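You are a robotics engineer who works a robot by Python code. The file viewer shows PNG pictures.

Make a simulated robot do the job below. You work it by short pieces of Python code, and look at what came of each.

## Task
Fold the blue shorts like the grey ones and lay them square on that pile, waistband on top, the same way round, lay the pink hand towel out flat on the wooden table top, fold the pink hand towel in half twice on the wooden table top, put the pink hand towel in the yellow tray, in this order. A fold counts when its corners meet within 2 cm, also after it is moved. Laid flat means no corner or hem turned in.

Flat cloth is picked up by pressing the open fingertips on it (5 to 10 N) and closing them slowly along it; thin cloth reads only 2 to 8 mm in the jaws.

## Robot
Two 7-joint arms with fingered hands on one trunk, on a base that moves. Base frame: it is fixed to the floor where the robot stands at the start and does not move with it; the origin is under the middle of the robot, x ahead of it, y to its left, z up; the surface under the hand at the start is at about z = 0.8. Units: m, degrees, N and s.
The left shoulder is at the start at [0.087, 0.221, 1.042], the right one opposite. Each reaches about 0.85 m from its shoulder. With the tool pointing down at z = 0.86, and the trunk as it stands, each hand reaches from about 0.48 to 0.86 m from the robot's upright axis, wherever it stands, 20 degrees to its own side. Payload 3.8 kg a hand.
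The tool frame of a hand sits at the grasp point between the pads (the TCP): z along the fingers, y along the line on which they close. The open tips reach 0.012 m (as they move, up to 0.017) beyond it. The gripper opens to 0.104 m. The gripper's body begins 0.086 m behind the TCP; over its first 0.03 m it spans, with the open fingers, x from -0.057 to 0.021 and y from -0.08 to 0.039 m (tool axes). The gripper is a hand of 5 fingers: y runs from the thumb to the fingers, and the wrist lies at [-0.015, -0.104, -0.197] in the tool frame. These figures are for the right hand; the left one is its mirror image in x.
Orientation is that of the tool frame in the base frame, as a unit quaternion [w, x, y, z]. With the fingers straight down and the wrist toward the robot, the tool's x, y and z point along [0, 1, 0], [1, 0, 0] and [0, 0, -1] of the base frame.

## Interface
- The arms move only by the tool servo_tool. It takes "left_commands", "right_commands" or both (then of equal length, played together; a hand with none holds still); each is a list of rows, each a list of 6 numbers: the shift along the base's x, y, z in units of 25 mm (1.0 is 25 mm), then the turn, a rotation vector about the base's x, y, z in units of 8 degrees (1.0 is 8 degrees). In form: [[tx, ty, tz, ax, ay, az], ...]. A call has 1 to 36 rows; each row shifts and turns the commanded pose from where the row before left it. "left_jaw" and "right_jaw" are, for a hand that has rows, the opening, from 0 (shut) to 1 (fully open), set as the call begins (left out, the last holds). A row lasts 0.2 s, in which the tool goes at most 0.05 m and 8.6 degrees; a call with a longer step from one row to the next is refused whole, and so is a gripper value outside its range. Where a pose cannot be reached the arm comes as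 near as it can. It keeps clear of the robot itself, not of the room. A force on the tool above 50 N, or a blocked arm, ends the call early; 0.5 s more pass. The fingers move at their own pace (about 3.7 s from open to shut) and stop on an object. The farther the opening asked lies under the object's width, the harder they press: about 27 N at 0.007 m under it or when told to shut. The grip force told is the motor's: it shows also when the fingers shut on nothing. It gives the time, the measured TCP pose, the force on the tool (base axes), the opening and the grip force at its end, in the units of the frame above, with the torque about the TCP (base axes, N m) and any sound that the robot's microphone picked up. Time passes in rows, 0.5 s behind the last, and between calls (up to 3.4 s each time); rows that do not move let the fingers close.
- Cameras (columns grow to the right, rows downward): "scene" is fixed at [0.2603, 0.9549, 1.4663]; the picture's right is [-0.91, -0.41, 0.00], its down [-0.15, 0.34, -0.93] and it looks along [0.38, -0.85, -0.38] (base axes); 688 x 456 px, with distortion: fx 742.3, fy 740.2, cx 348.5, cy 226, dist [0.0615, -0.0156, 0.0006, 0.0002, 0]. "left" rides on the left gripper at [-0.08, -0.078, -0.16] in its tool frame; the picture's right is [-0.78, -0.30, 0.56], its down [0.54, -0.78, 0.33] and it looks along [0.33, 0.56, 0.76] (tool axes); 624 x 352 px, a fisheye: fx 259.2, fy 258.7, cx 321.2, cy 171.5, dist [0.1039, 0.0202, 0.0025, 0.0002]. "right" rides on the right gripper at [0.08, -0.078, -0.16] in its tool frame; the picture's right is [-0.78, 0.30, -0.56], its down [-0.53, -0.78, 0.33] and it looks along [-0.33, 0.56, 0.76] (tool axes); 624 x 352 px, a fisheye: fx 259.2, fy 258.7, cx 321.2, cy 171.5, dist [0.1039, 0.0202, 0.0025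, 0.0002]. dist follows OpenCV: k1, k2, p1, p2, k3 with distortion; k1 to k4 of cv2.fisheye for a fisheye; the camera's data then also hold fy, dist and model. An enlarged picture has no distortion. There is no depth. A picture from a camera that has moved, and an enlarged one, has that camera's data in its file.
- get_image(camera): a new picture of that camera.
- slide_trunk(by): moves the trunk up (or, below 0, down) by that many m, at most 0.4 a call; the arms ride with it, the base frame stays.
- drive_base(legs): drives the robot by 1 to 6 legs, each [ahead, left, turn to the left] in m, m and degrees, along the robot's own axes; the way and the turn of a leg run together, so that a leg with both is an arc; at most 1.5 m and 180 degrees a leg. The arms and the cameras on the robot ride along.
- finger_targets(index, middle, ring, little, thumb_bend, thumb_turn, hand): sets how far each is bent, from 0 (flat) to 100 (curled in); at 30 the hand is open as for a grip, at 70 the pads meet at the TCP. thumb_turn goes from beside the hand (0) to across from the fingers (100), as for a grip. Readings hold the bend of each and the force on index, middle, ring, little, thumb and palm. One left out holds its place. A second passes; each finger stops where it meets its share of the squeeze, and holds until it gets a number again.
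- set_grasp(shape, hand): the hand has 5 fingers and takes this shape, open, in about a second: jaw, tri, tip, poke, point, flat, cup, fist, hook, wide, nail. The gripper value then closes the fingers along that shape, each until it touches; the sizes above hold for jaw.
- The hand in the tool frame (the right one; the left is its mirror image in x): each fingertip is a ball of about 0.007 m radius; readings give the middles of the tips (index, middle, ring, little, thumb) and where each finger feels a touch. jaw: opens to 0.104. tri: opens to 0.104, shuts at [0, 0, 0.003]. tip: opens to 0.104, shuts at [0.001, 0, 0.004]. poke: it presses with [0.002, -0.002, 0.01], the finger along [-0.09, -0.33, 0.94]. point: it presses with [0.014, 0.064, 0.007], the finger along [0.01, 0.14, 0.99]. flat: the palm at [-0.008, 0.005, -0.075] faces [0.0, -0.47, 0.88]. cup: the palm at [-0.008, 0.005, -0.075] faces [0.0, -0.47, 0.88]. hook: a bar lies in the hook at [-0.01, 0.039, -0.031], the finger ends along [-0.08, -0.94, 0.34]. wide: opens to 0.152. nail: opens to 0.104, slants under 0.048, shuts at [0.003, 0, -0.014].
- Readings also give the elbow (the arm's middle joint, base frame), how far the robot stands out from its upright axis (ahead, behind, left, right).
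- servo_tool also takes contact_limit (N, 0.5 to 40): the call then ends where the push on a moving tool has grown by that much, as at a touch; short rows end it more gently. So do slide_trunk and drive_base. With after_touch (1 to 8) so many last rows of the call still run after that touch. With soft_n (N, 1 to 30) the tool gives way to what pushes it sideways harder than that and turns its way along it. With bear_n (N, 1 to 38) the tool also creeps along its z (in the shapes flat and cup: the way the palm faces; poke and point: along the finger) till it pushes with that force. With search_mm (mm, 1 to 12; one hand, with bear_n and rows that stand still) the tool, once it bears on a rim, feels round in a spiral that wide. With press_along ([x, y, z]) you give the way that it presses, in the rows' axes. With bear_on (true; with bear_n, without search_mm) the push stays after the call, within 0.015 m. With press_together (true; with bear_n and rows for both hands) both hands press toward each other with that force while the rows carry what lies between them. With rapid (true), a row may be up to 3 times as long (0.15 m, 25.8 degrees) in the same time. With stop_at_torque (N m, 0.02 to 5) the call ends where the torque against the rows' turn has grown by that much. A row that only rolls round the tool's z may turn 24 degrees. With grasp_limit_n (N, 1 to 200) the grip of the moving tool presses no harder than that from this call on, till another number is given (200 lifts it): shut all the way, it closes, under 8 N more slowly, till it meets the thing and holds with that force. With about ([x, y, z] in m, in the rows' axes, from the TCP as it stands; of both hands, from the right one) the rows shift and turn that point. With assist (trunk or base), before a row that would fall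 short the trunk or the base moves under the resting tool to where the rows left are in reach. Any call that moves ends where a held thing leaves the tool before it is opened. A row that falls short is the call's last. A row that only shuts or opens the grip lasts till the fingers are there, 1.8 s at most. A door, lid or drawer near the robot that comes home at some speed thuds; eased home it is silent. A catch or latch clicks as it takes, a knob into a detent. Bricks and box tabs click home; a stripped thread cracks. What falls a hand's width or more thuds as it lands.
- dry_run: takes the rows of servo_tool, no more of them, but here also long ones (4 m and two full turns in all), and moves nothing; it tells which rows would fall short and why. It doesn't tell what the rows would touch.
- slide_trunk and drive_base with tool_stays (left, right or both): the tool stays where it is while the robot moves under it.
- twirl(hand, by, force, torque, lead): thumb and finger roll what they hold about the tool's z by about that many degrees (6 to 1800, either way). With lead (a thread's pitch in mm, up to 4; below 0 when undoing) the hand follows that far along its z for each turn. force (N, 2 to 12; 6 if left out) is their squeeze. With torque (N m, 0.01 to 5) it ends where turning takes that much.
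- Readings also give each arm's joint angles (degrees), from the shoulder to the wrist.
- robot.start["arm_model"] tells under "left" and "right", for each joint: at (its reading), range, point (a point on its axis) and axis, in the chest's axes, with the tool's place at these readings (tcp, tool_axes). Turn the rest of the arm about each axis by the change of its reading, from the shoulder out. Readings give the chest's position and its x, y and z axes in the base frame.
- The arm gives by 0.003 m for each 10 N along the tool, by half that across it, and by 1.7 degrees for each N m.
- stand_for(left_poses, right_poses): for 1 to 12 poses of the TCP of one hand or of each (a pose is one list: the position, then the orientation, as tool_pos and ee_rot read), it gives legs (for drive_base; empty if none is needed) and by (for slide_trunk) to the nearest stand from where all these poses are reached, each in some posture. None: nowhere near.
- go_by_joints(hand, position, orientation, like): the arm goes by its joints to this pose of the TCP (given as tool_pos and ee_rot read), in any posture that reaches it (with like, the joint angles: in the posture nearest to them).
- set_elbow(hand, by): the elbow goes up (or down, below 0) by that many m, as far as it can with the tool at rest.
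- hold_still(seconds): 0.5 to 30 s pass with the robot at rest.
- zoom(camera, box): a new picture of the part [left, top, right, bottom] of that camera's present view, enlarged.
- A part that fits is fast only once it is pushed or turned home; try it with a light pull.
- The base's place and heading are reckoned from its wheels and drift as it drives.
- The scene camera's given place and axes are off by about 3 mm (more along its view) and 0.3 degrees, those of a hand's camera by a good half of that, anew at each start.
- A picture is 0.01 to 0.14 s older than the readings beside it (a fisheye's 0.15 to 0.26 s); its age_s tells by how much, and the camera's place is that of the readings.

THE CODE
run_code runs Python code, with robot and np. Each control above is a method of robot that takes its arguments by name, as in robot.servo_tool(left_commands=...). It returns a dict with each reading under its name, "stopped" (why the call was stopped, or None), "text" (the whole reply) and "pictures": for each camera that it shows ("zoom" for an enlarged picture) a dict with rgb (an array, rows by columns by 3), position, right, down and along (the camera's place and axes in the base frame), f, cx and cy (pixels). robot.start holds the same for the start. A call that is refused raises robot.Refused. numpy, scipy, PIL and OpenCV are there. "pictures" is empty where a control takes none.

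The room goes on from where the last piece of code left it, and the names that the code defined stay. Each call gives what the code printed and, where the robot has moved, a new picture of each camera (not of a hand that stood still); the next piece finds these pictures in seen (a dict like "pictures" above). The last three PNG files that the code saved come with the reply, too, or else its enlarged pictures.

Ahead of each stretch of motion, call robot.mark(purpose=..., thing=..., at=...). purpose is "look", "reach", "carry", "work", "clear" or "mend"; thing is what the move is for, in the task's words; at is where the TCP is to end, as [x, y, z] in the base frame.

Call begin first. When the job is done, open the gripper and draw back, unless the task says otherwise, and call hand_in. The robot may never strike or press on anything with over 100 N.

Request:
begin()

```text
The code runs in /workdir/runs/start0.
clock: 0.0
left_tool_pos: [0.5997, -0.0105, 1.0713]
left_ee_rot: [0.002, 0.705, 0.709, -0.002]
left_wrist_force: [0.0, 0.0, 0.0]
left_torque: [0.0, 0.0, 0.0]
left_grip_width: 0.1038
left_grasp_force: 0.0
left_shape: jaw
left_bend: [30.0, 30.0, 30.0, 30.0, 30.0, 97.0]
left_finger forces: [0.0, 0.0, 0.0, 0.0, 0.1, 0.1]
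left_fingertips: [[-0.0058, 0.0579, 0.0038], [0.0111, 0.0587, 0.004], [0.0277, 0.0597, 0.0004], [0.043, 0.0575, -0.0186], [-0.0005, -0.0588, 0.0029]]
left_joint angles: [121.5, 15.5, -72.1, 79.6, 67.7, -97.4, 59.8]
left_elbow: [0.3621, 0.2719, 1.1301]
right_tool_pos: [0.3832, -0.3648, 1.0683]
right_ee_rot: [0.001, 0.709, 0.705, 0.002]
right_wrist_force: [0.0, 0.0, 0.0]
right_torque: [0.0, 0.0, 0.0]
right_grip_width: 0.1038
right_grasp_force: 0.0
right_shape: jaw
right_bend: [30.0, 30.0, 30.0, 30.0, 30.0, 97.0]
right_finger forces: [0.0, 0.0, 0.0, 0.0, 0.0, 0.0]
right_fingertips: [[0.0061, 0.058, 0.0028], [-0.0104, 0.0587, 0.0037], [-0.0279, 0.0587, 0.0004], [-0.0432, 0.0565, -0.0188], [-0.0006, -0.0593, 0.0017]]
right_joint angles: [68.3, 124.6, -19.4, 126.4, 117.2, -70.5, 21.3]
right_elbow: [-0.022, -0.4669, 1.1602]
trunk travel left (down, up): [-0.133, 0.324]
robot x, y, heading: [0.0012, -0.0021, 0.1]
stands out: [0.67, 0.32, 0.34, 0.54]
chest position: [0.0484, -0.0001, 1.0521]
chest axes: [[0.9629, 0.0001, -0.2698], [0.0, 1.0, 0.0001], [0.2698, -0.0001, 0.9629]]
at 0 s; pictures: scene, right, left
```

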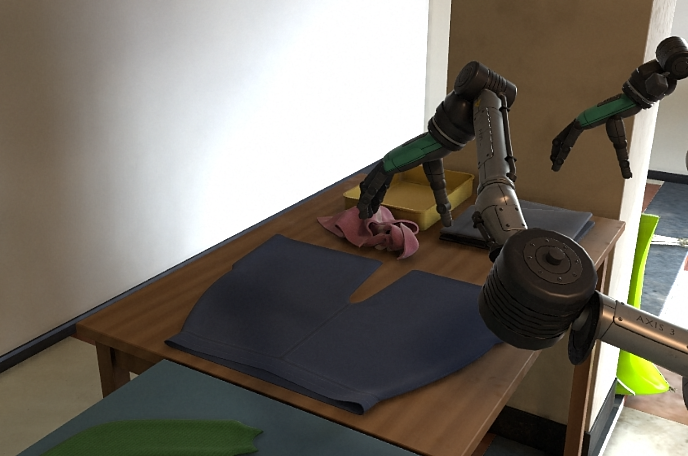

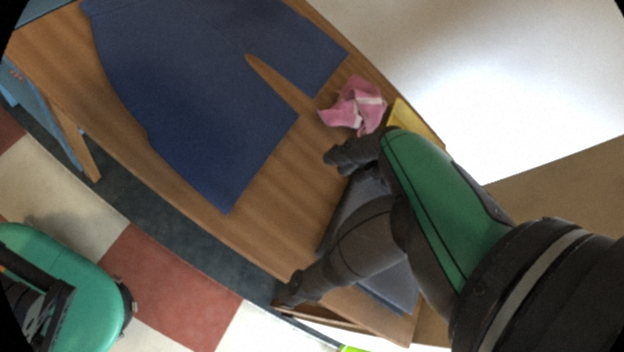

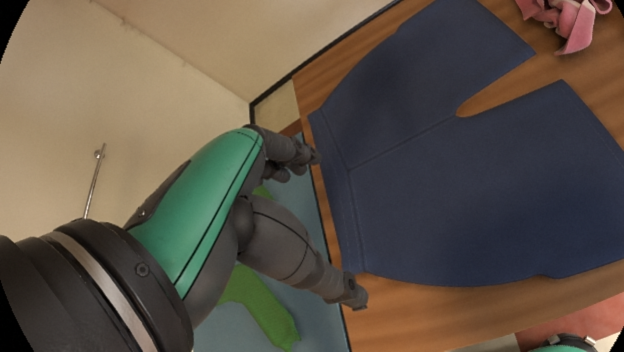

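```python
import numpy as np, cv2, json
from PIL import Image
print(robot.start.keys())
for k,v in robot.start['pictures'].items():
    print(k, {a:(b if a!='rgb' else b.shape) for a,b in v.items()})
print(robot.start['arm_model'])
z1=robot.zoom(camera='scene',box=[420,160,640,290])
z2=robot.zoom(camera='scene',box=[300,150,500,280])
z3=robot.zoom(camera='scene',box=[140,210,520,440])
print(z1.keys())
```

```text
dict_keys(['stopped', 'text', 'clock', 'left_tool_pos', 'left_ee_rot', 'left_wrist_force', 'left_torque', 'left_grip_width', 'left_grasp_force', 'left_shape', 'left_bend', 'left_finger forces', 'left_fingertips', 'left_joint angles', 'left_elbow', 'right_tool_pos', 'right_ee_rot', 'right_wrist_force', 'right_torque', 'right_grip_width', 'right_grasp_force', 'right_shape', 'right_bend', 'right_finger forces', 'right_fingertips', 'right_joint angles', 'right_elbow', 'trunk travel left (down, up)', 'robot x, y, heading', 'stands out', 'chest position', 'chest axes', 'pictures', 'arm_model'])
scene {'position': array([0.2603, 0.9549, 1.4663]), 'right': array([-0.9143, -0.405 ,  0.    ]), 'down': array([-0.1528,  0.345 , -0.9261]), 'along': array([ 0.375 , -0.8467, -0.3773]), 'f': 742.3, 'cx': 348.5, 'cy': 226.0, 'fy': 740.2, 'dist': array([ 0.0615, -0.0156,  0.0006,  0.0002,  0.    ]), 'model': 'radial', 'age_s': 0.093, 'rgb': (456, 688, 3)}
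right {'position': array([ 0.3056, -0.2837,  1.2278]), 'right': array([ 0.2886, -0.7777,  0.5585]), 'down': array([-0.7779, -0.5306, -0.3366]), 'along': array([ 0.5581, -0.3373, -0.7582]), 'f': 259.2, 'cx': 321.2, 'cy': 171.5, 'fy': 258.7, 'dist': array([0.1039, 0.0202, 0.0025, 0.0002]), 'model': 'fisheye', 'age_s': 0.151, 'rgb': (352, 624, 3)}
left {'position': array([ 0.5224, -0.0897,  1.2317]), 'right': array([-0.2921, -0.781 , -0.5519]), 'down': array([-0.7797,  0.5286, -0.3355]), 'along': array([ 0.5538,  0.3324, -0.7635]), 'f': 259.2, 'cx': 321.2, 'cy': 171.5, 'fy': 258.7, 'dist': array([0.1039, 0.0202, 0.0025, 0.0002]), 'model': 'fisheye', 'age_s': 0.252, 'rgb': (352, 624, 3)}
{'left': {'at': [121.52, 15.54, -72.07, 79.6, 67.72, -97.39, 59.76], 'range': [[-66.0, 170.0], [-23.0, 147.0], [-147.0, 147.0], [2.0, 144.0], [-164.0, 164.0], [-115.0, 115.0], [-172.0, 172.0]], 'point': [[0.0397, 0.1522, 0.0002], [0.0397, 0.2212, 0.0002], [0.1116, 0.2447, 0.0443], [0.2811, 0.2723, 0.159], [0.3261, 0.1955, 0.222], [0.3715, 0.0052, 0.3291], [0.4152, 0.0052, 0.2957]], 'axis': [[0.0, -1.0, 0.0001], [-0.523, 0.0001, 0.8523], [-0.8212, -0.268, -0.5038], [0.5679, -0.2967, -0.7678], [-0.2036, 0.8531, -0.4803], [-0.5227, -0.5095, -0.6835], [-0.7948, 0.0012, 0.6069]], 'slides': [False, False, False, False, False, False, False], 'tcp': [0.5253, -0.0103, 0.1674], 'tool_axes': [[-0.0033, 1.0, -0.0062], [0.963, 0.0048, 0.2695], [0.2695, -0.0051, -0.963]]}, 'right': {'at': [68.33, 124.59, -19.37, 126.39, 117.2, -70.47, 21.32], 'range': [[-66.0, 170.0], [-23.0, 147.0], [-147.0, 147.0], [2.0, 144.0], [-164.0, 164.0], [-115.0, 115.0], [-172.0, 172.0]], 'point': [[0.0396, -0.152, 0.0002], [0.0396, -0.221, 0.0002], [-0.0066, -0.2931, 0.0186], [-0.0966, -0.467, 0.0844], [-0.0149, -0.4545, 0.1555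], [0.163, -0.3794, 0.2671], [0.2069, -0.3795, 0.234]], 'axis': [[0.0, -1.0, 0.0001], [-0.3691, -0.0001, -0.9294], [-0.5276, -0.8233, 0.2096], [-0.5995, 0.5356, 0.5948], [0.7975, 0.337, 0.5004], [0.214, -0.9335, 0.2877], [0.7982, -0.0027, -0.6024]], 'slides': [False, False, False, False, False, False, False], 'tcp': [0.3177, -0.3648, 0.1062], 'tool_axes': [[0.0054, 1.0, 0.0027], [0.9615, -0.006, 0.2749], [0.2749, 0.0011, -0.9615]]}}
dict_keys(['stopped', 'text', '3.17 times; it has an f, cx and cy of its own', 'pictures'])
at 0 s; pictures: 002_zoom.png, 003_zoom.png, 004_zoom.png
```

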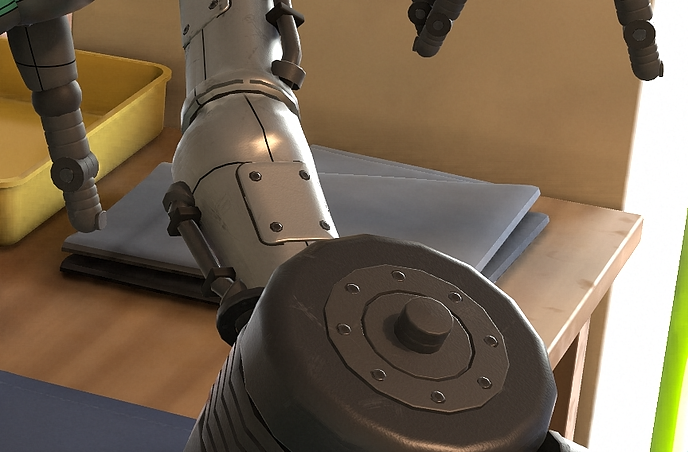

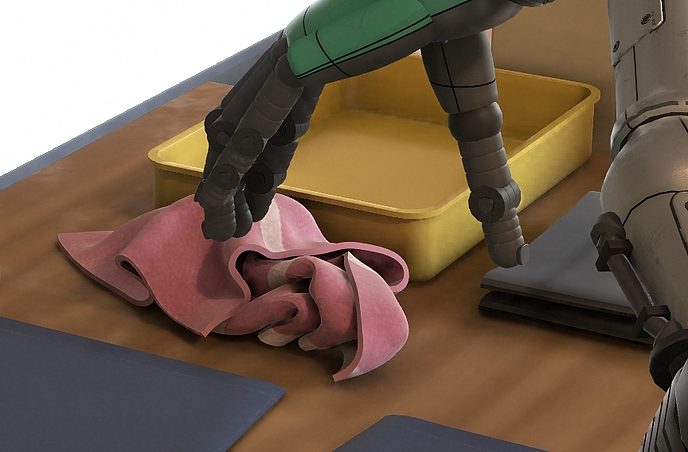

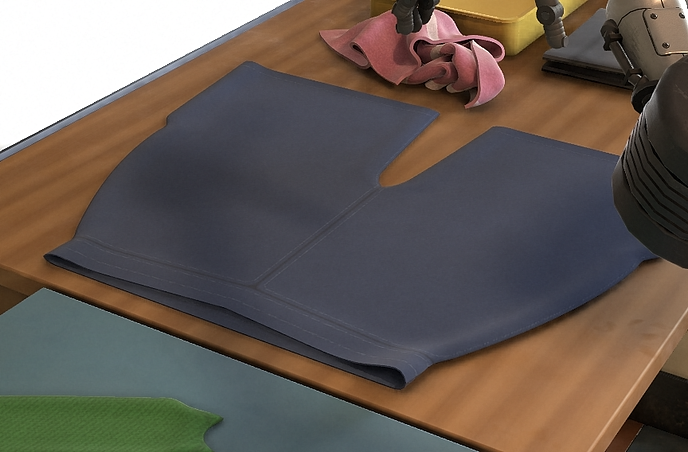

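```python
from scipy.spatial.transform import Rotation as Rot
def proj(cam,P):
    P=np.asarray(P,float); sh=P.shape[:-1]; P=P.reshape(-1,3)
    d=P-cam['position']
    x=d@cam['right']; y=d@cam['down']; z=d@cam['along']
    fx=cam['f']; fy=cam.get('fy',fx) or fx
    m=cam.get('model',None); D=cam.get('dist',None)
    if m=='fisheye':
        r=np.hypot(x,y); th=np.arctan2(r,z)
        td=th*(1+D[0]*th**2+D[1]*th**4+D[2]*th**6+D[3]*th**8)
        s=td/np.maximum(r,1e-9); u=x*s; v=y*s
        bad=th>1.5
    else:
        zz=np.maximum(z,1e-6); u=x/zz; v=y/zz; bad=z<=0.01
        if D is not None and np.any(D):
            r2=u*u+v*v; bad|=r2>1.5; k=1+D[0]*r2+D[1]*r2**2+D[4]*r2**3
            u,v=u*k+2*D[2]*u*v+D[3]*(r2+2*u*u), v*k+D[2]*(r2+2*v*v)+2*D[3]*u*v
    o=np.stack([fx*u+cam['cx'],fy*v+cam['cy']],-1); o[bad]=-1e4
    return o.reshape(sh+(2,))
def ray(cam,px):
    fx=cam['f']; fy=cam.get('fy',fx) or fx
    u=(px[0]-cam['cx'])/fx; v=(px[1]-cam['cy'])/fy
    m=cam.get('model',None); D=cam.get('dist',None)
    if m=='fisheye':
        td=np.hypot(u,v); th=td
        for i in range(50):
            f=th*(1+D[0]*th**2+D[1]*th**4+D[2]*th**6+D[3]*th**8)-td
            th-=f/(1+3*D[0]*th**2+5*D[1]*th**4+7*D[2]*th**6+9*D[3]*th**8)
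        d=np.array([np.sin(th)*u/max(td,1e-9),np.sin(th)*v/max(td,1e-9),np.cos(th)])
    else:
        if D is not None and np.any(D):
            q=cv2.undistortPoints(np.array([[[u,v]]],float),np.eye(3),np.array(D))[0,0]; u,v=q
        d=np.array([u,v,1.])
    w=d[0]*cam['right']+d[1]*cam['down']+d[2]*cam['along']
    return w/np.linalg.norm(w)
def bp(cam,px,z):
    w=ray(cam,px); t=(z-cam['position'][2])/w[2]; return cam['position']+t*w
def tri(obs):
    A=np.zeros((3,3)); b=np.zeros(3)
    for c,px in obs:
        w=ray(c,px); M=np.eye(3)-np.outer(w,w); A+=M; b+=M@c['position']
    p=np.linalg.solve(A,b)
    res=[np.linalg.norm(np.cross(p-c['position'],ray(c,px))) for c,px in obs]
    return p,res
def ortho(cam,z,xr=(0.25,1.15),yr=(-0.85,0.45),res=0.00125,grid=0.1,gain=1.0,name=None,pts=None):
    xs=np.arange(xr[1],xr[0],-res); ys=np.arange(yr[1],yr[0],-res)
    X,Y=np.meshgrid(xs,ys,indexing='ij')
    uv=proj(cam,np.stack([X,Y,np.full_like(X,z)],-1)).astype(np.float32)
    im=cv2.remap(np.ascontiguousarray(cam['rgb']),uv[...,0],uv[...,1],cv2.INTER_CUBIC)
    if gain!=1: im=(255*(im/255.)**(1/gain)).astype(np.uint8)
    if grid:
        ov=im.copy()
        for x in np.arange(np.ceil(xr[0]/grid)*grid,xr[1],grid):
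            r=int(round((xr[1]-x)/res)); cv2.line(ov,(0,r),(im.shape[1],r),(255,255,255),1)
        for y in np.arange(np.ceil(yr[0]/grid)*grid,yr[1],grid):
            c=int(round((yr[1]-y)/res)); cv2.line(ov,(c,0),(c,im.shape[0]),(255,255,255),1)
        im=cv2.addWeighted(ov,0.25,im,0.75,0)
        for x in np.arange(np.ceil(xr[0]/grid)*grid,xr[1],grid):
            r=int(round((xr[1]-x)/res)); cv2.putText(im,'%.2f'%x,(2,r-2),0,0.4,(255,255,0),1)
        for y in np.arange(np.ceil(yr[0]/grid)*grid,yr[1],grid):
            c=int(round((yr[1]-y)/res)); cv2.putText(im,'%.2f'%y,(c+2,12),0,0.4,(255,255,0),1)
    if pts is not None:
        for p in pts: cv2.circle(im,(int(round((yr[1]-p[1])/res)),int(round((xr[1]-p[0])/res))),3,(255,0,0),1)
    if name: Image.fromarray(im).save(name)
    return im
S0=robot.start['pictures']
for k in S0: ortho(S0[k],0.8,name='o_%s.png'%k,gain=1.4)
```

```text
at 0 s; pictures: o_scene.png, o_right.png, o_left.png
```

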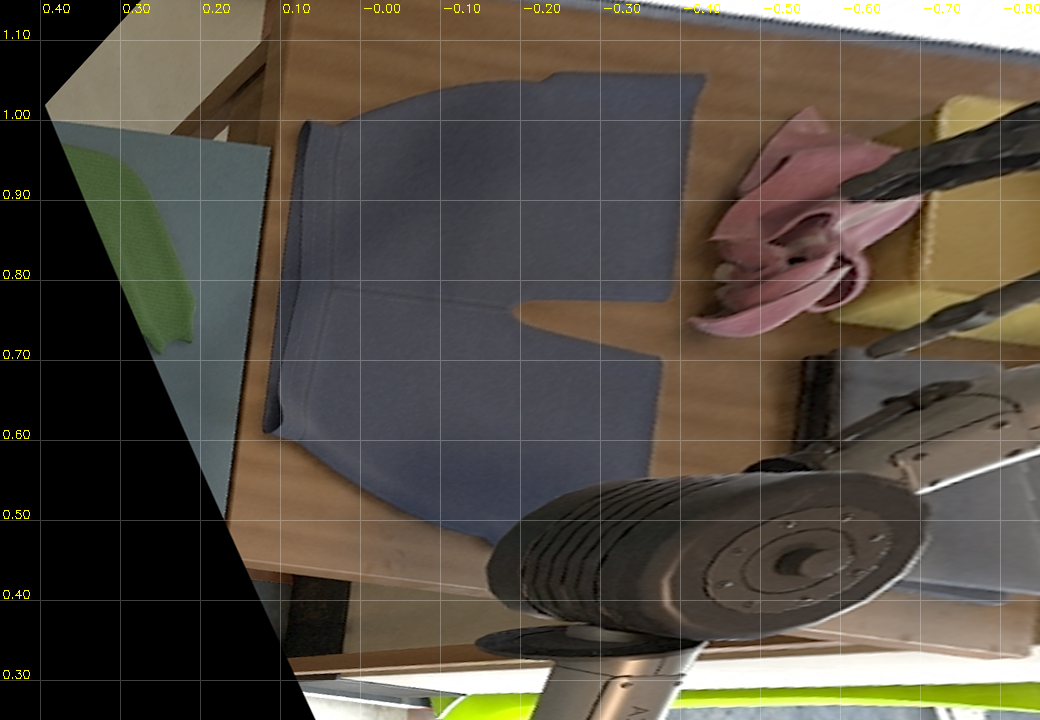

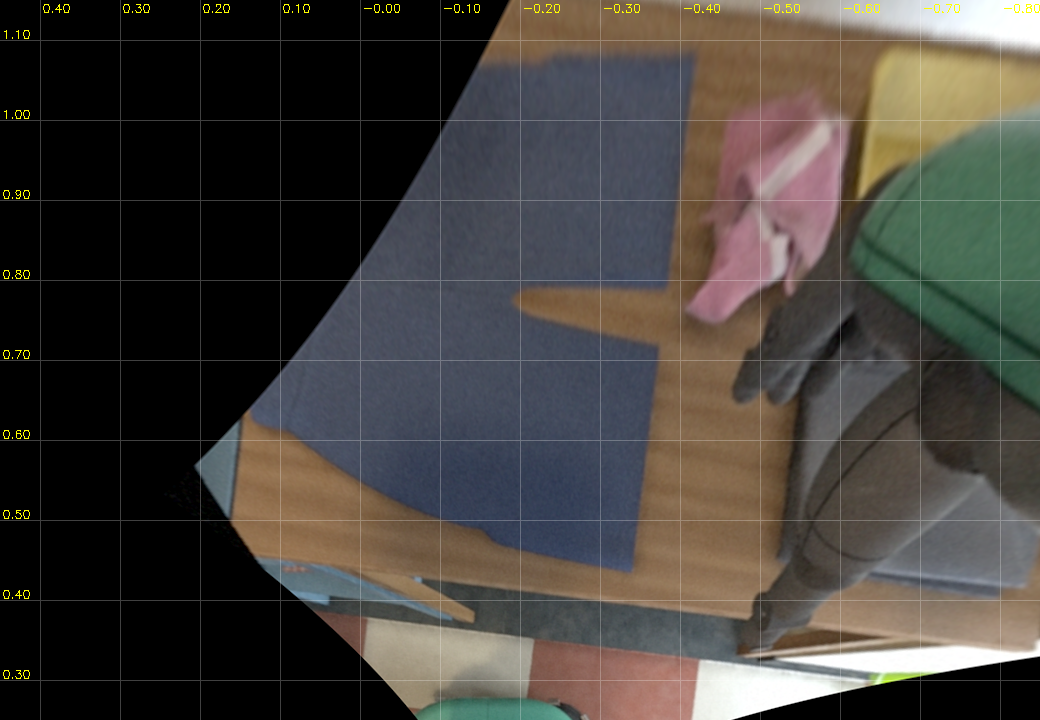

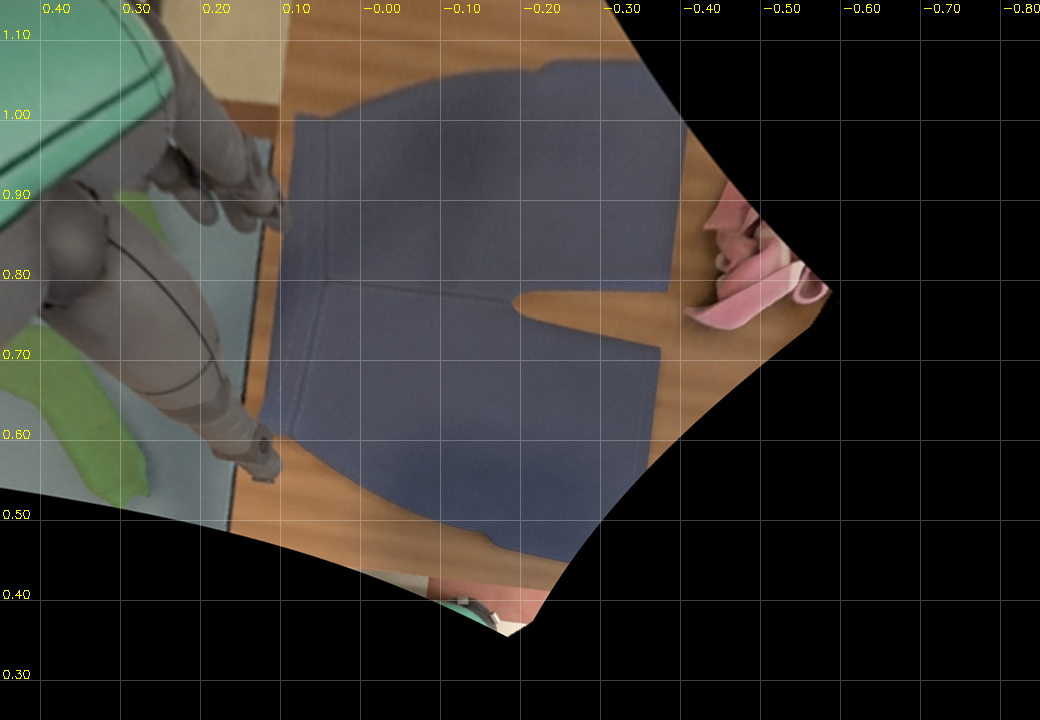

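```python
def zoom(cam,box):
    r=robot.zoom(camera=cam,box=list(map(int,box))); return r['pictures']['zoom']
a=zoom('right',[290,150,450,340])
b=zoom('scene',[500,180,630,266])
c=zoom('scene',[420,180,520,260])
print({k:v for k,v in a.items() if k!='rgb'},a['rgb'].shape)
```

```text
{'position': array([ 0.3056, -0.2837,  1.2278]), 'right': array([ 0.2886, -0.7777,  0.5585]), 'down': array([-0.7779, -0.5306, -0.3366]), 'along': array([ 0.5581, -0.3373, -0.7582]), 'f': 730.9, 'cx': 147.1, 'cy': 64.2, 'age_s': 0.151} (624, 624, 3)
at 0 s; pictures: 005_zoom.png, 006_zoom.png, 007_zoom.png
```

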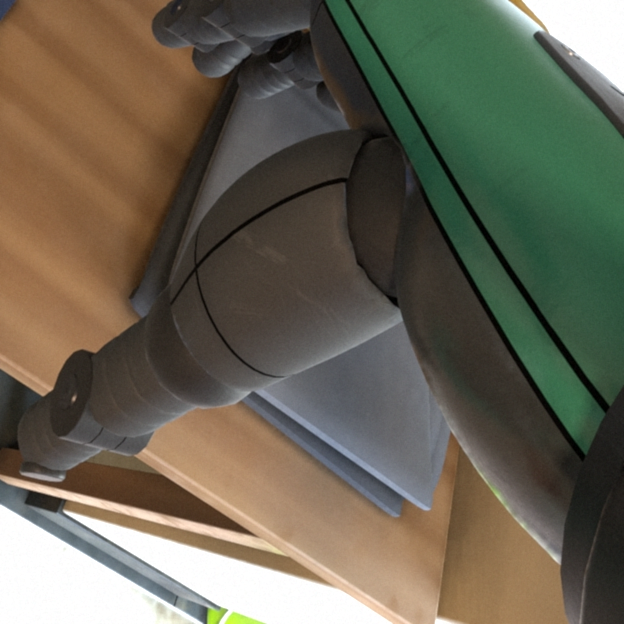

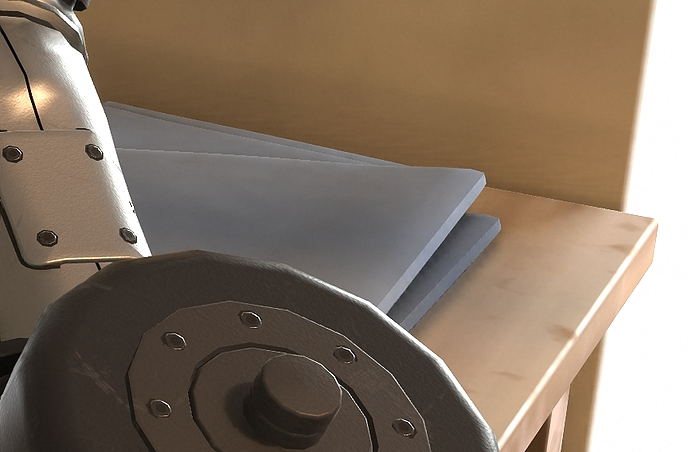

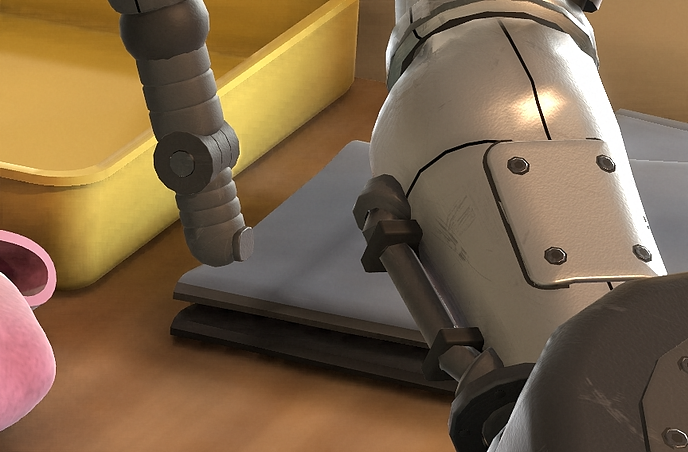

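```python
Z3=z3['pictures']['zoom']; L=S0['left']; R=S0['right']
for n,o in dict(far_outer=[(Z3,(248,61)),(R,(349,52))],far_inner=[(Z3,(439,111)),(L,(536,53)),(R,(312,98))],near_inner=[(Z3,(492,127)),(L,(563,79)),(R,(299,115))],crotch=[(Z3,(380,186)),(L,(456,114)),(R,(245,55))],wfar=[(Z3,(45,257)),(L,(308,114))],
  pile_nr_top=[(b,(485,173)),(a,(429,508))],pile_nr_low=[(b,(499,219)),(a,(398,516))]).items():
    p,r=tri(o); print(n,p.round(4),np.round(r,4))
zl=zoom('left',[280,60,480,320])
zl2=zoom('left',[420,0,624,140])
zr=zoom('right',[190,20,400,230])
```

```text
far_outer [ 1.0451 -0.4105  0.8152] [0.0065 0.0065]
far_inner [ 0.7772 -0.3781  0.808 ] [0.0064 0.0035 0.0034]
near_inner [ 0.7091 -0.3721  0.8036] [0.0062 0.0028 0.0036]
crotch [ 0.7696 -0.1922  0.8002] [0.0049 0.0037 0.0023]
wfar [0.9964 0.0729 0.8058] [0.0044 0.0044]
pile_nr_top [ 0.4069 -0.7991  0.8249] [0.0048 0.0048]
pile_nr_low [ 0.3969 -0.7883  0.8074] [0.0043 0.0043]
at 0 s; pictures: 008_zoom.png, 009_zoom.png, 010_zoom.png
```

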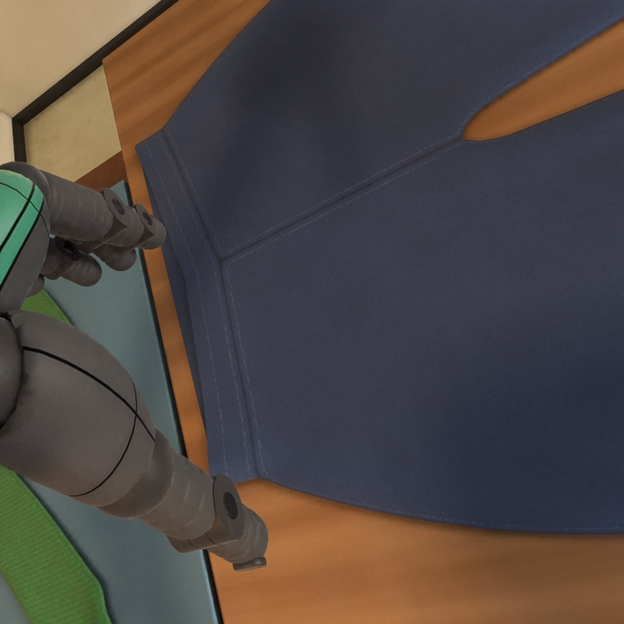

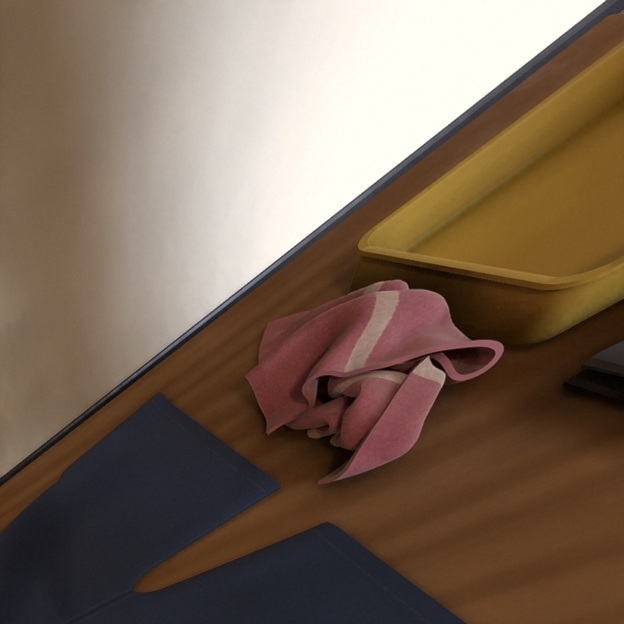

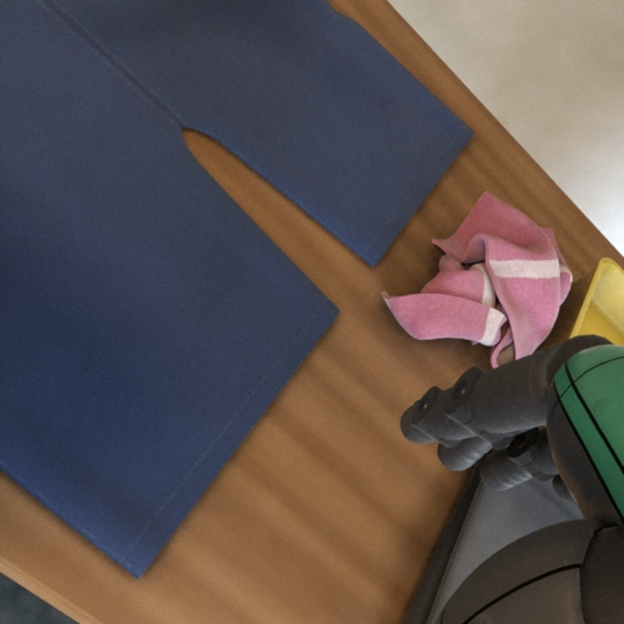

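```python
Z1=z1['pictures']['zoom']
i1=ortho(Z1,0.825,xr=(0.3,0.8),yr=(-0.9,-0.45),res=0.001,gain=1.2,grid=0.05)
i2=ortho(a,0.825,xr=(0.3,0.8),yr=(-0.9,-0.45),res=0.001,gain=1.2,grid=0.05)
Image.fromarray(np.hstack([i1,i2])).save('pile.png')
d=zoom('scene',[430,190,490,250])
def stretch(im,lo=1,hi=99):
    a_,b_=np.percentile(im,[lo,hi]); return np.clip((im-a_)/(b_-a_)*255,0,255).astype(np.uint8)
g=cv2.cvtColor(d['rgb'],cv2.COLOR_RGB2GRAY).astype(float)
Image.fromarray(np.clip((g-70)*4,0,255).astype(np.uint8)).save('pile_c.png')
g=cv2.cvtColor(a['rgb'],cv2.COLOR_RGB2GRAY).astype(float)
Image.fromarray(np.clip((g-50)*2.5,0,255).astype(np.uint8)).save('pile_d.png')
```

```text
at 0 s; pictures: pile.png, pile_c.png, pile_d.png
```

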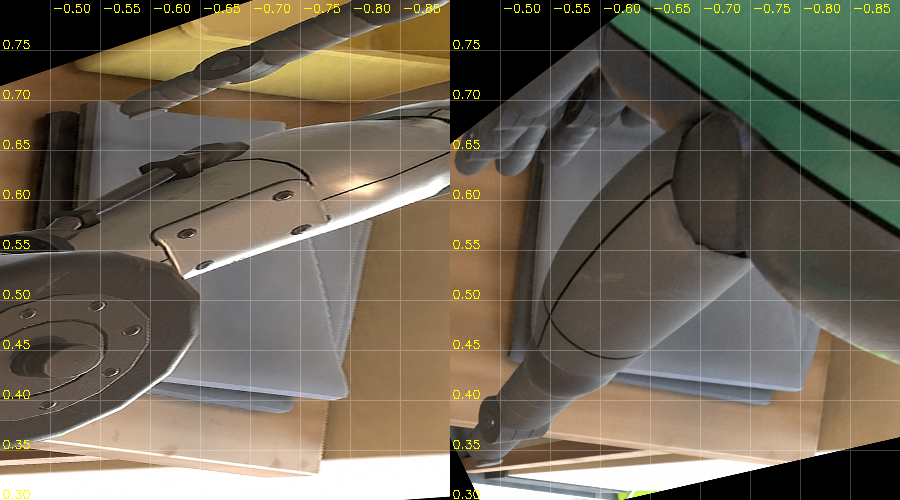

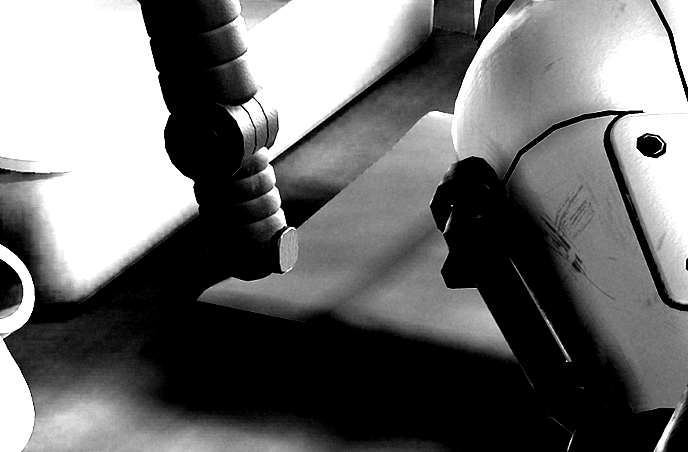

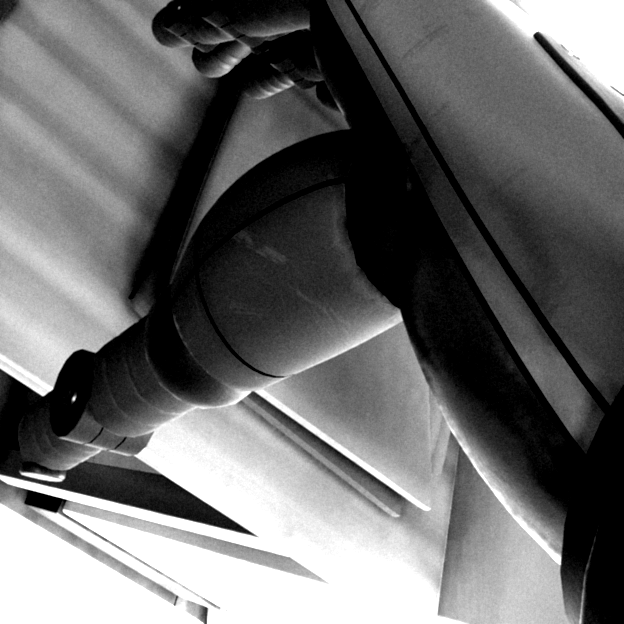

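```python
e=zoom('right',[0,170,200,352])
f=zoom('right',[0,20,160,200])
ortho(R,0.0,xr=(-0.5,1.0),yr=(-1.1,0.6),res=0.002,name='floor.png',gain=1.3)
ortho(R,0.25,xr=(-0.5,1.0),yr=(-1.1,0.6),res=0.002,name='floor2.png',gain=1.3)
Image.fromarray(np.hstack([e['rgb'],f['rgb']])).save('ef.png')
def Rq(R_): 
    q=Rot.from_matrix(R_).as_quat(); return [float(q[3]),float(q[0]),float(q[1]),float(q[2])]
def qR(q): return Rot.from_quat([q[1],q[2],q[3],q[0]]).as_matrix()
R0=np.array([[0,1,0],[1,0,0],[0,0,-1.]]).T
def ori(yaw=0,pitch=0,roll=0):
    # yaw about base z; pitch>0: fingers point forward (toward tool y); roll about the closing line
    return Rot.from_euler('z',yaw,degrees=True).as_matrix()@Rot.from_euler('y',-pitch,degrees=True).as_matrix()@Rot.from_euler('x',roll,degrees=True).as_matrix()@R0
def pose(p,R_): return [float(v) for v in p]+Rq(R_)
for lp,rp in [([pose([0.99,0.05,0.81],ori(-6))],[pose([1.04,-0.39,0.81],ori(-6))]),
              ([pose([0.62,0.09,0.82],ori(-6,30))],[pose([0.45,-0.32,0.82],ori(-6,30))]),
              ([pose([0.62,0.09,0.82],ori(-6,0))],[pose([0.45,-0.32,0.82],ori(-6,0))]),
              ([pose([0.99,0.05,0.81],ori(-6)),pose([0.62,0.09,0.82],ori(-6,0))],[pose([1.04,-0.39,0.81],ori(-6)),pose([0.45,-0.32,0.82],ori(-6,0))])]:
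    print(robot.stand_for(left_poses=lp,right_poses=rp)['text'])
```

```text
legs: None
by: None
legs: []
by: 0.1
legs: []
by: 0.0
legs: None
by: None
at 0 s; pictures: scene, floor.png, floor2.png, ef.png
```

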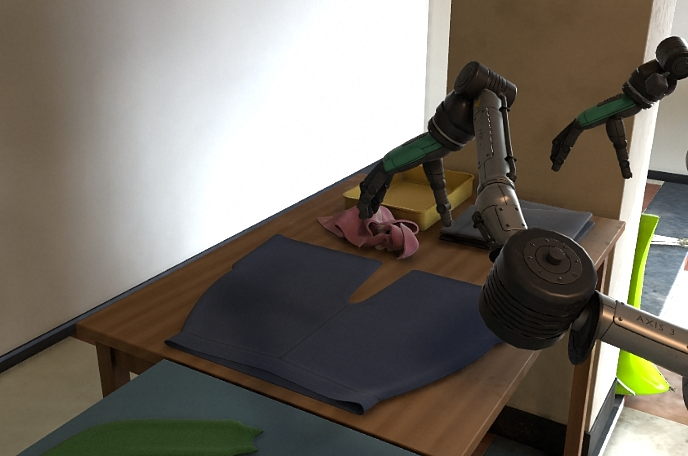

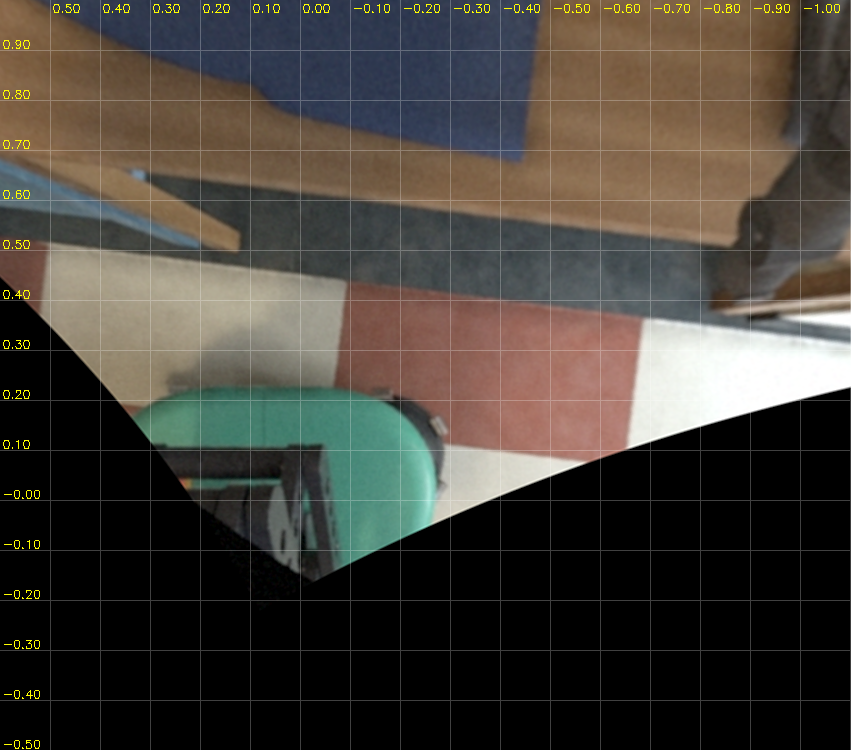

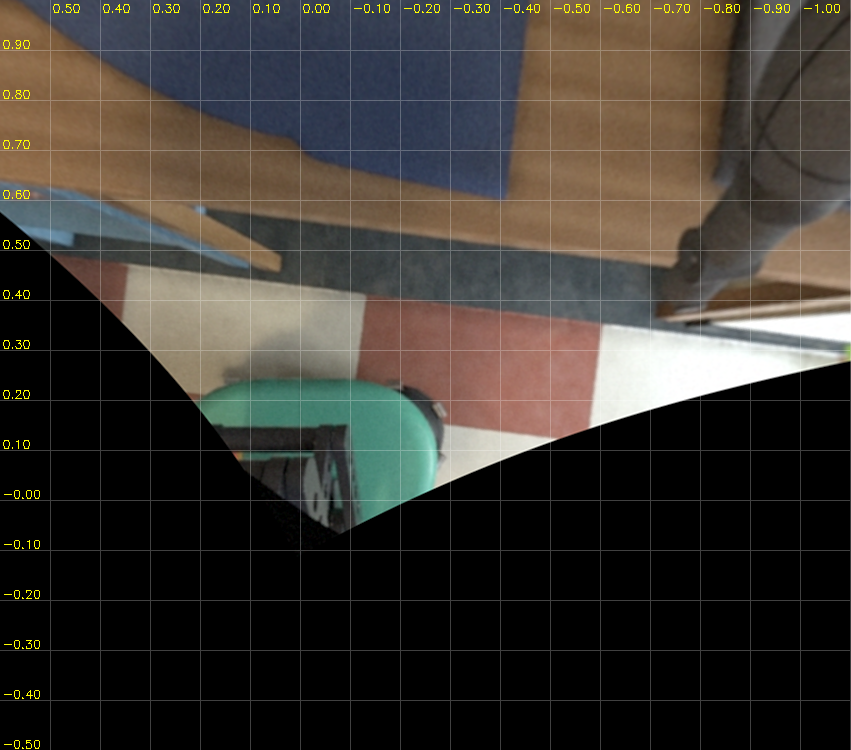

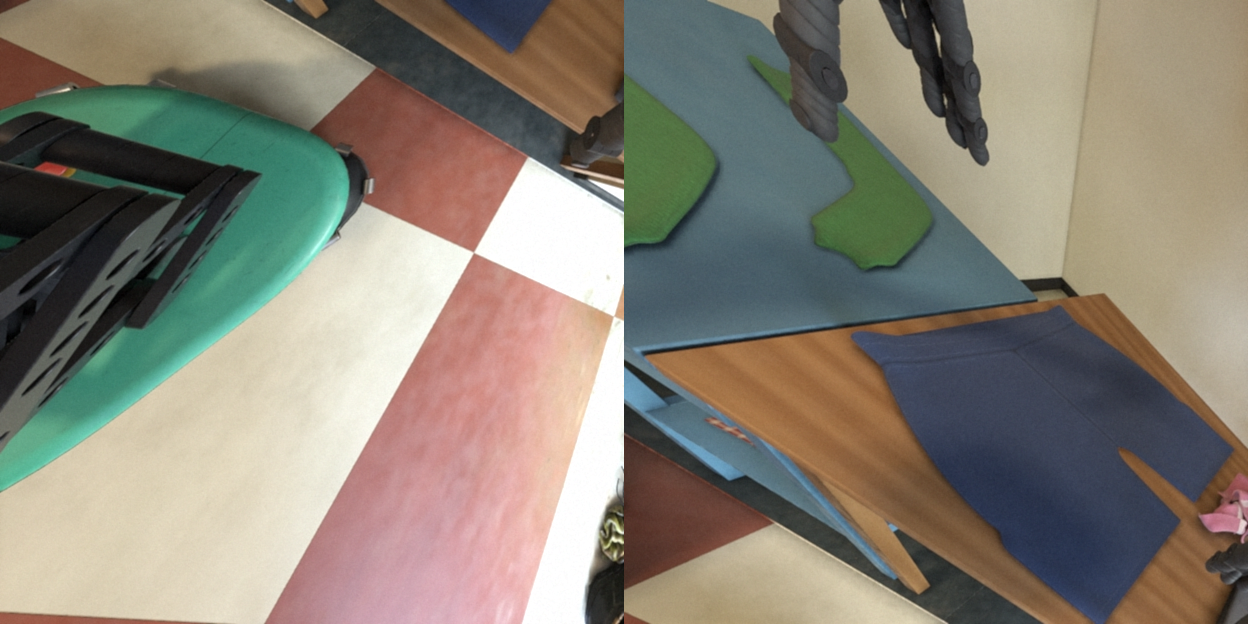

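```python
for x in [0.8,0.85,0.9,0.95,1.0,1.05]:
    r1=robot.stand_for(left_poses=[pose([x,0.05,0.81],ori(-6))])
    r2=robot.stand_for(right_poses=[pose([x,-0.39,0.81],ori(-6))])
    r3=robot.stand_for(left_poses=[pose([x-0.05,0.05,0.81],ori(-6))],right_poses=[pose([x,-0.39,0.81],ori(-6))])
    print(x,[(r['legs'],r['by']) for r in (r1,r2,r3)])
```

```text
0.8 [([[0.15, 0.0, 0.0]], 0.0), ([[0.15, 0.0, 0.0]], 0.0), ([[0.15, 0.0, 0.0]], 0.0)]
0.85 [([[0.15, 0.0, 0.0]], -0.1), ([[0.15, 0.0, 0.0]], -0.1), ([[0.15, 0.0, 0.0]], -0.1)]
0.9 [([[0.15, 0.0, 0.0], [0.0, 0.0, -15.0]], -0.1), ([[0.15, -0.075, 0.0], [0.0, 0.0, 15.0]], -0.1), ([[0.15, -0.15, 0.0]], -0.1)]
0.95 [([[0.15, 0.0, 0.0], [0.0, 0.0, -30.0]], -0.1), ([[0.15, -0.15, 0.0], [0.0, 0.0, 15.0]], -0.1), ([[0.15, -0.15, 0.0]], -0.1)]
1.0 [([[0.15, 0.0, 0.0], [0.0, 0.0, -30.0]], -0.1), ([[0.15, -0.15, 0.0], [0.0, 0.0, 15.0]], -0.1), (None, None)]
1.05 [([[0.15, 0.0, 0.0], [0.0, 0.0, -30.0]], -0.1), (None, None), (None, None)]
at 0 s; pictures: scene
```

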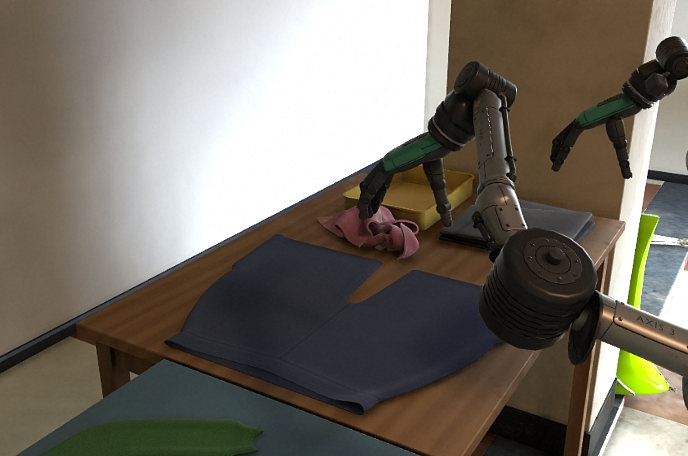

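```python
AM=robot.start['arm_model']
ST={}
def upd(r,show=True):
    for k,v in r.items():
        if k not in('pictures','text','arm_model'): ST[k]=v
    if show: brief(r)
    return r
def brief(r=None):
    if r is not None and r.get('stopped'): print('STOPPED:',r['stopped'])
    if r is not None:
        ex={k:v for k,v in r.items() if k not in robot.start}
        if ex: print('extra',ex)
    for h in('left','right'):
        print(h,np.round(ST[h+'_tool_pos'],4),'F',ST[h+'_wrist_force'],'w',ST[h+'_grip_width'],'g',ST[h+'_grasp_force'],'q',ST[h+'_joint angles'],'ff',ST[h+'_finger forces'])
    print('base',ST['robot x, y, heading'],'t',ST['clock'])
upd(robot.start,False)
def fk(h,q):
    m=AM[h]; Rm=np.eye(3); t=np.zeros(3); pts=[]
    for i in range(7):
        ax=np.array(m['axis'][i]); ax=ax/np.linalg.norm(ax); p=np.array(m['point'][i])
        pts.append(Rm@p+t)
        Ri=Rot.from_rotvec(ax*np.radians(q[i]-m['at'][i])).as_matrix()
        t=Rm@(p-Ri@p)+t; Rm=Rm@Ri
    return Rm@np.array(m['tcp'])+t, Rm@np.array(m['tool_axes']).T, pts
robot.mark(purpose='reach',thing='blue shorts',at=[0.99,0.05,0.81])
r=upd(robot.slide_trunk(by=-0.1))
print(r['text'])
```

```text
left [ 0.5978 -0.0105  0.9736] F [-0.6, 0.0, 0.5] w 0.1038 g 0.0 q [122.0, 9.9, -51.4, 87.0, 53.5, -115.6, 58.1] ff [0.0, 0.0, 0.1, 0.0, 0.1, 0.1]
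right [ 0.3817 -0.365   0.97  ] F [-0.1, -0.2, 0.1] w 0.1038 g 0.1 q [94.3, 121.5, -21.3, 127.4, 118.7, -83.6, 22.0] ff [0.1, 0.1, 0.1, 0.1, 0.1, 0.1]
base [0.001, -0.0021, 0.1] t 1.8
clock: 1.8
left_tool_pos: [0.5978, -0.0105, 0.9736]
left_ee_rot: [0.002, 0.705, 0.709, -0.004]
left_wrist_force: [-0.6, 0.0, 0.5]
left_torque: [-0.01, -0.04, 0.03]
left_grip_width: 0.1038
left_grasp_force: 0.0
left_shape: jaw
left_bend: [30.0, 30.0, 30.0, 30.0, 30.0, 97.0]
left_finger forces: [0.0, 0.0, 0.1, 0.0, 0.1, 0.1]
left_fingertips: [[-0.0058, 0.0579, 0.0038], [0.0111, 0.0587, 0.004], [0.0277, 0.0597, 0.0004], [0.043, 0.0575, -0.0186], [-0.0005, -0.0588, 0.0029]]
left_joint angles: [122.0, 9.9, -51.4, 87.0, 53.5, -115.6, 58.1]
left_elbow: [0.4239, 0.249, 0.9601]
right_tool_pos: [0.3817, -0.365, 0.97]
right_ee_rot: [0.004, 0.71, 0.704, 0.002]
right_wrist_force: [-0.1, -0.2, 0.1]
right_torque: [0.03, 0.0, 0.01]
right_grip_width: 0.1038
right_grasp_force: 0.1
right_shape: jaw
right_bend: [30.0, 30.0, 30.0, 30.0, 30.0, 97.0]
right_finger forces: [0.1, 0.1, 0.1, 0.1, 0.1, 0.1]
right_fingertips: [[0.0061, 0.058, 0.0028], [-0.0104, 0.0587, 0.0037], [-0.0279, 0.0587, 0.0004], [-0.0432, 0.0565, -0.0188], [-0.0006, -0.0593, 0.0017]]
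right_joint angles: [94.3, 121.5, -21.3, 127.4, 118.7, -83.6, 22.0]
right_elbow: [0.0129, -0.4759, 0.9938]
trunk travel left (down, up): [-0.033, 0.424]
robot x, y, heading: [0.001, -0.0021, 0.1]
stands out: [0.67, 0.32, 0.32, 0.55]
chest position: [0.099, -0.0, 0.9316]
chest axes: [[0.8945, 0.0, -0.4472], [0.0001, 1.0, 0.0], [0.4472, 0.0, 0.8945]]
at 2 s; pictures: scene, right, left
```

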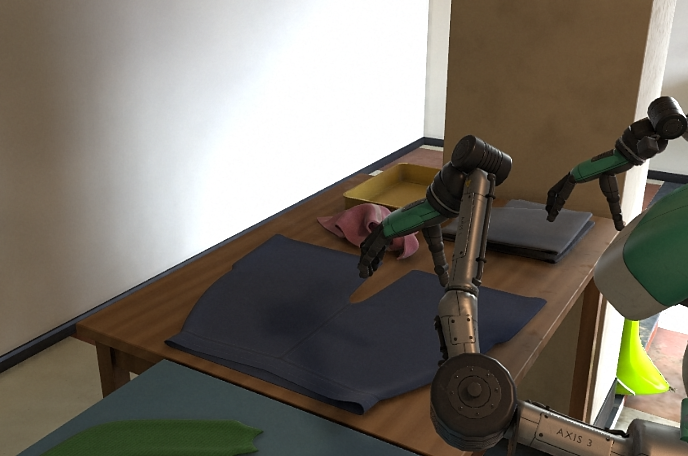

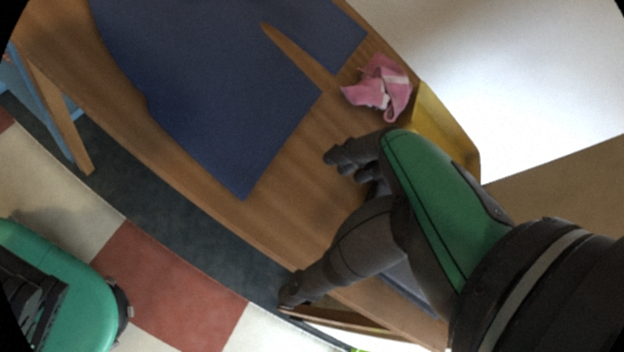

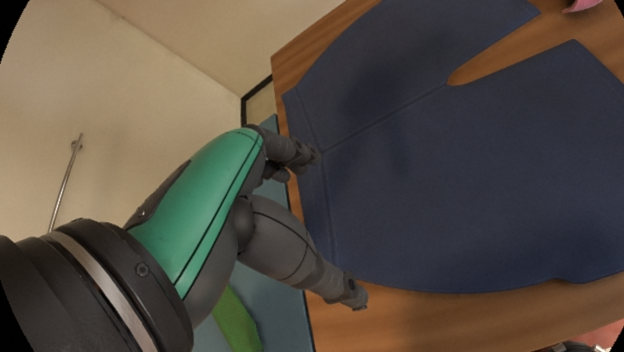

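```python
p1=zoom('scene',[430,170,610,290])
ortho(p1,0.828,xr=(0.3,0.8),yr=(-0.9,-0.45),res=0.0007,gain=1.2,grid=0.05,name='pile.png')
Image.fromarray(p1['rgb']).save('p1.png')
S1=dict(seen)
```

```text
at 2 s; pictures: pile.png, p1.png
```

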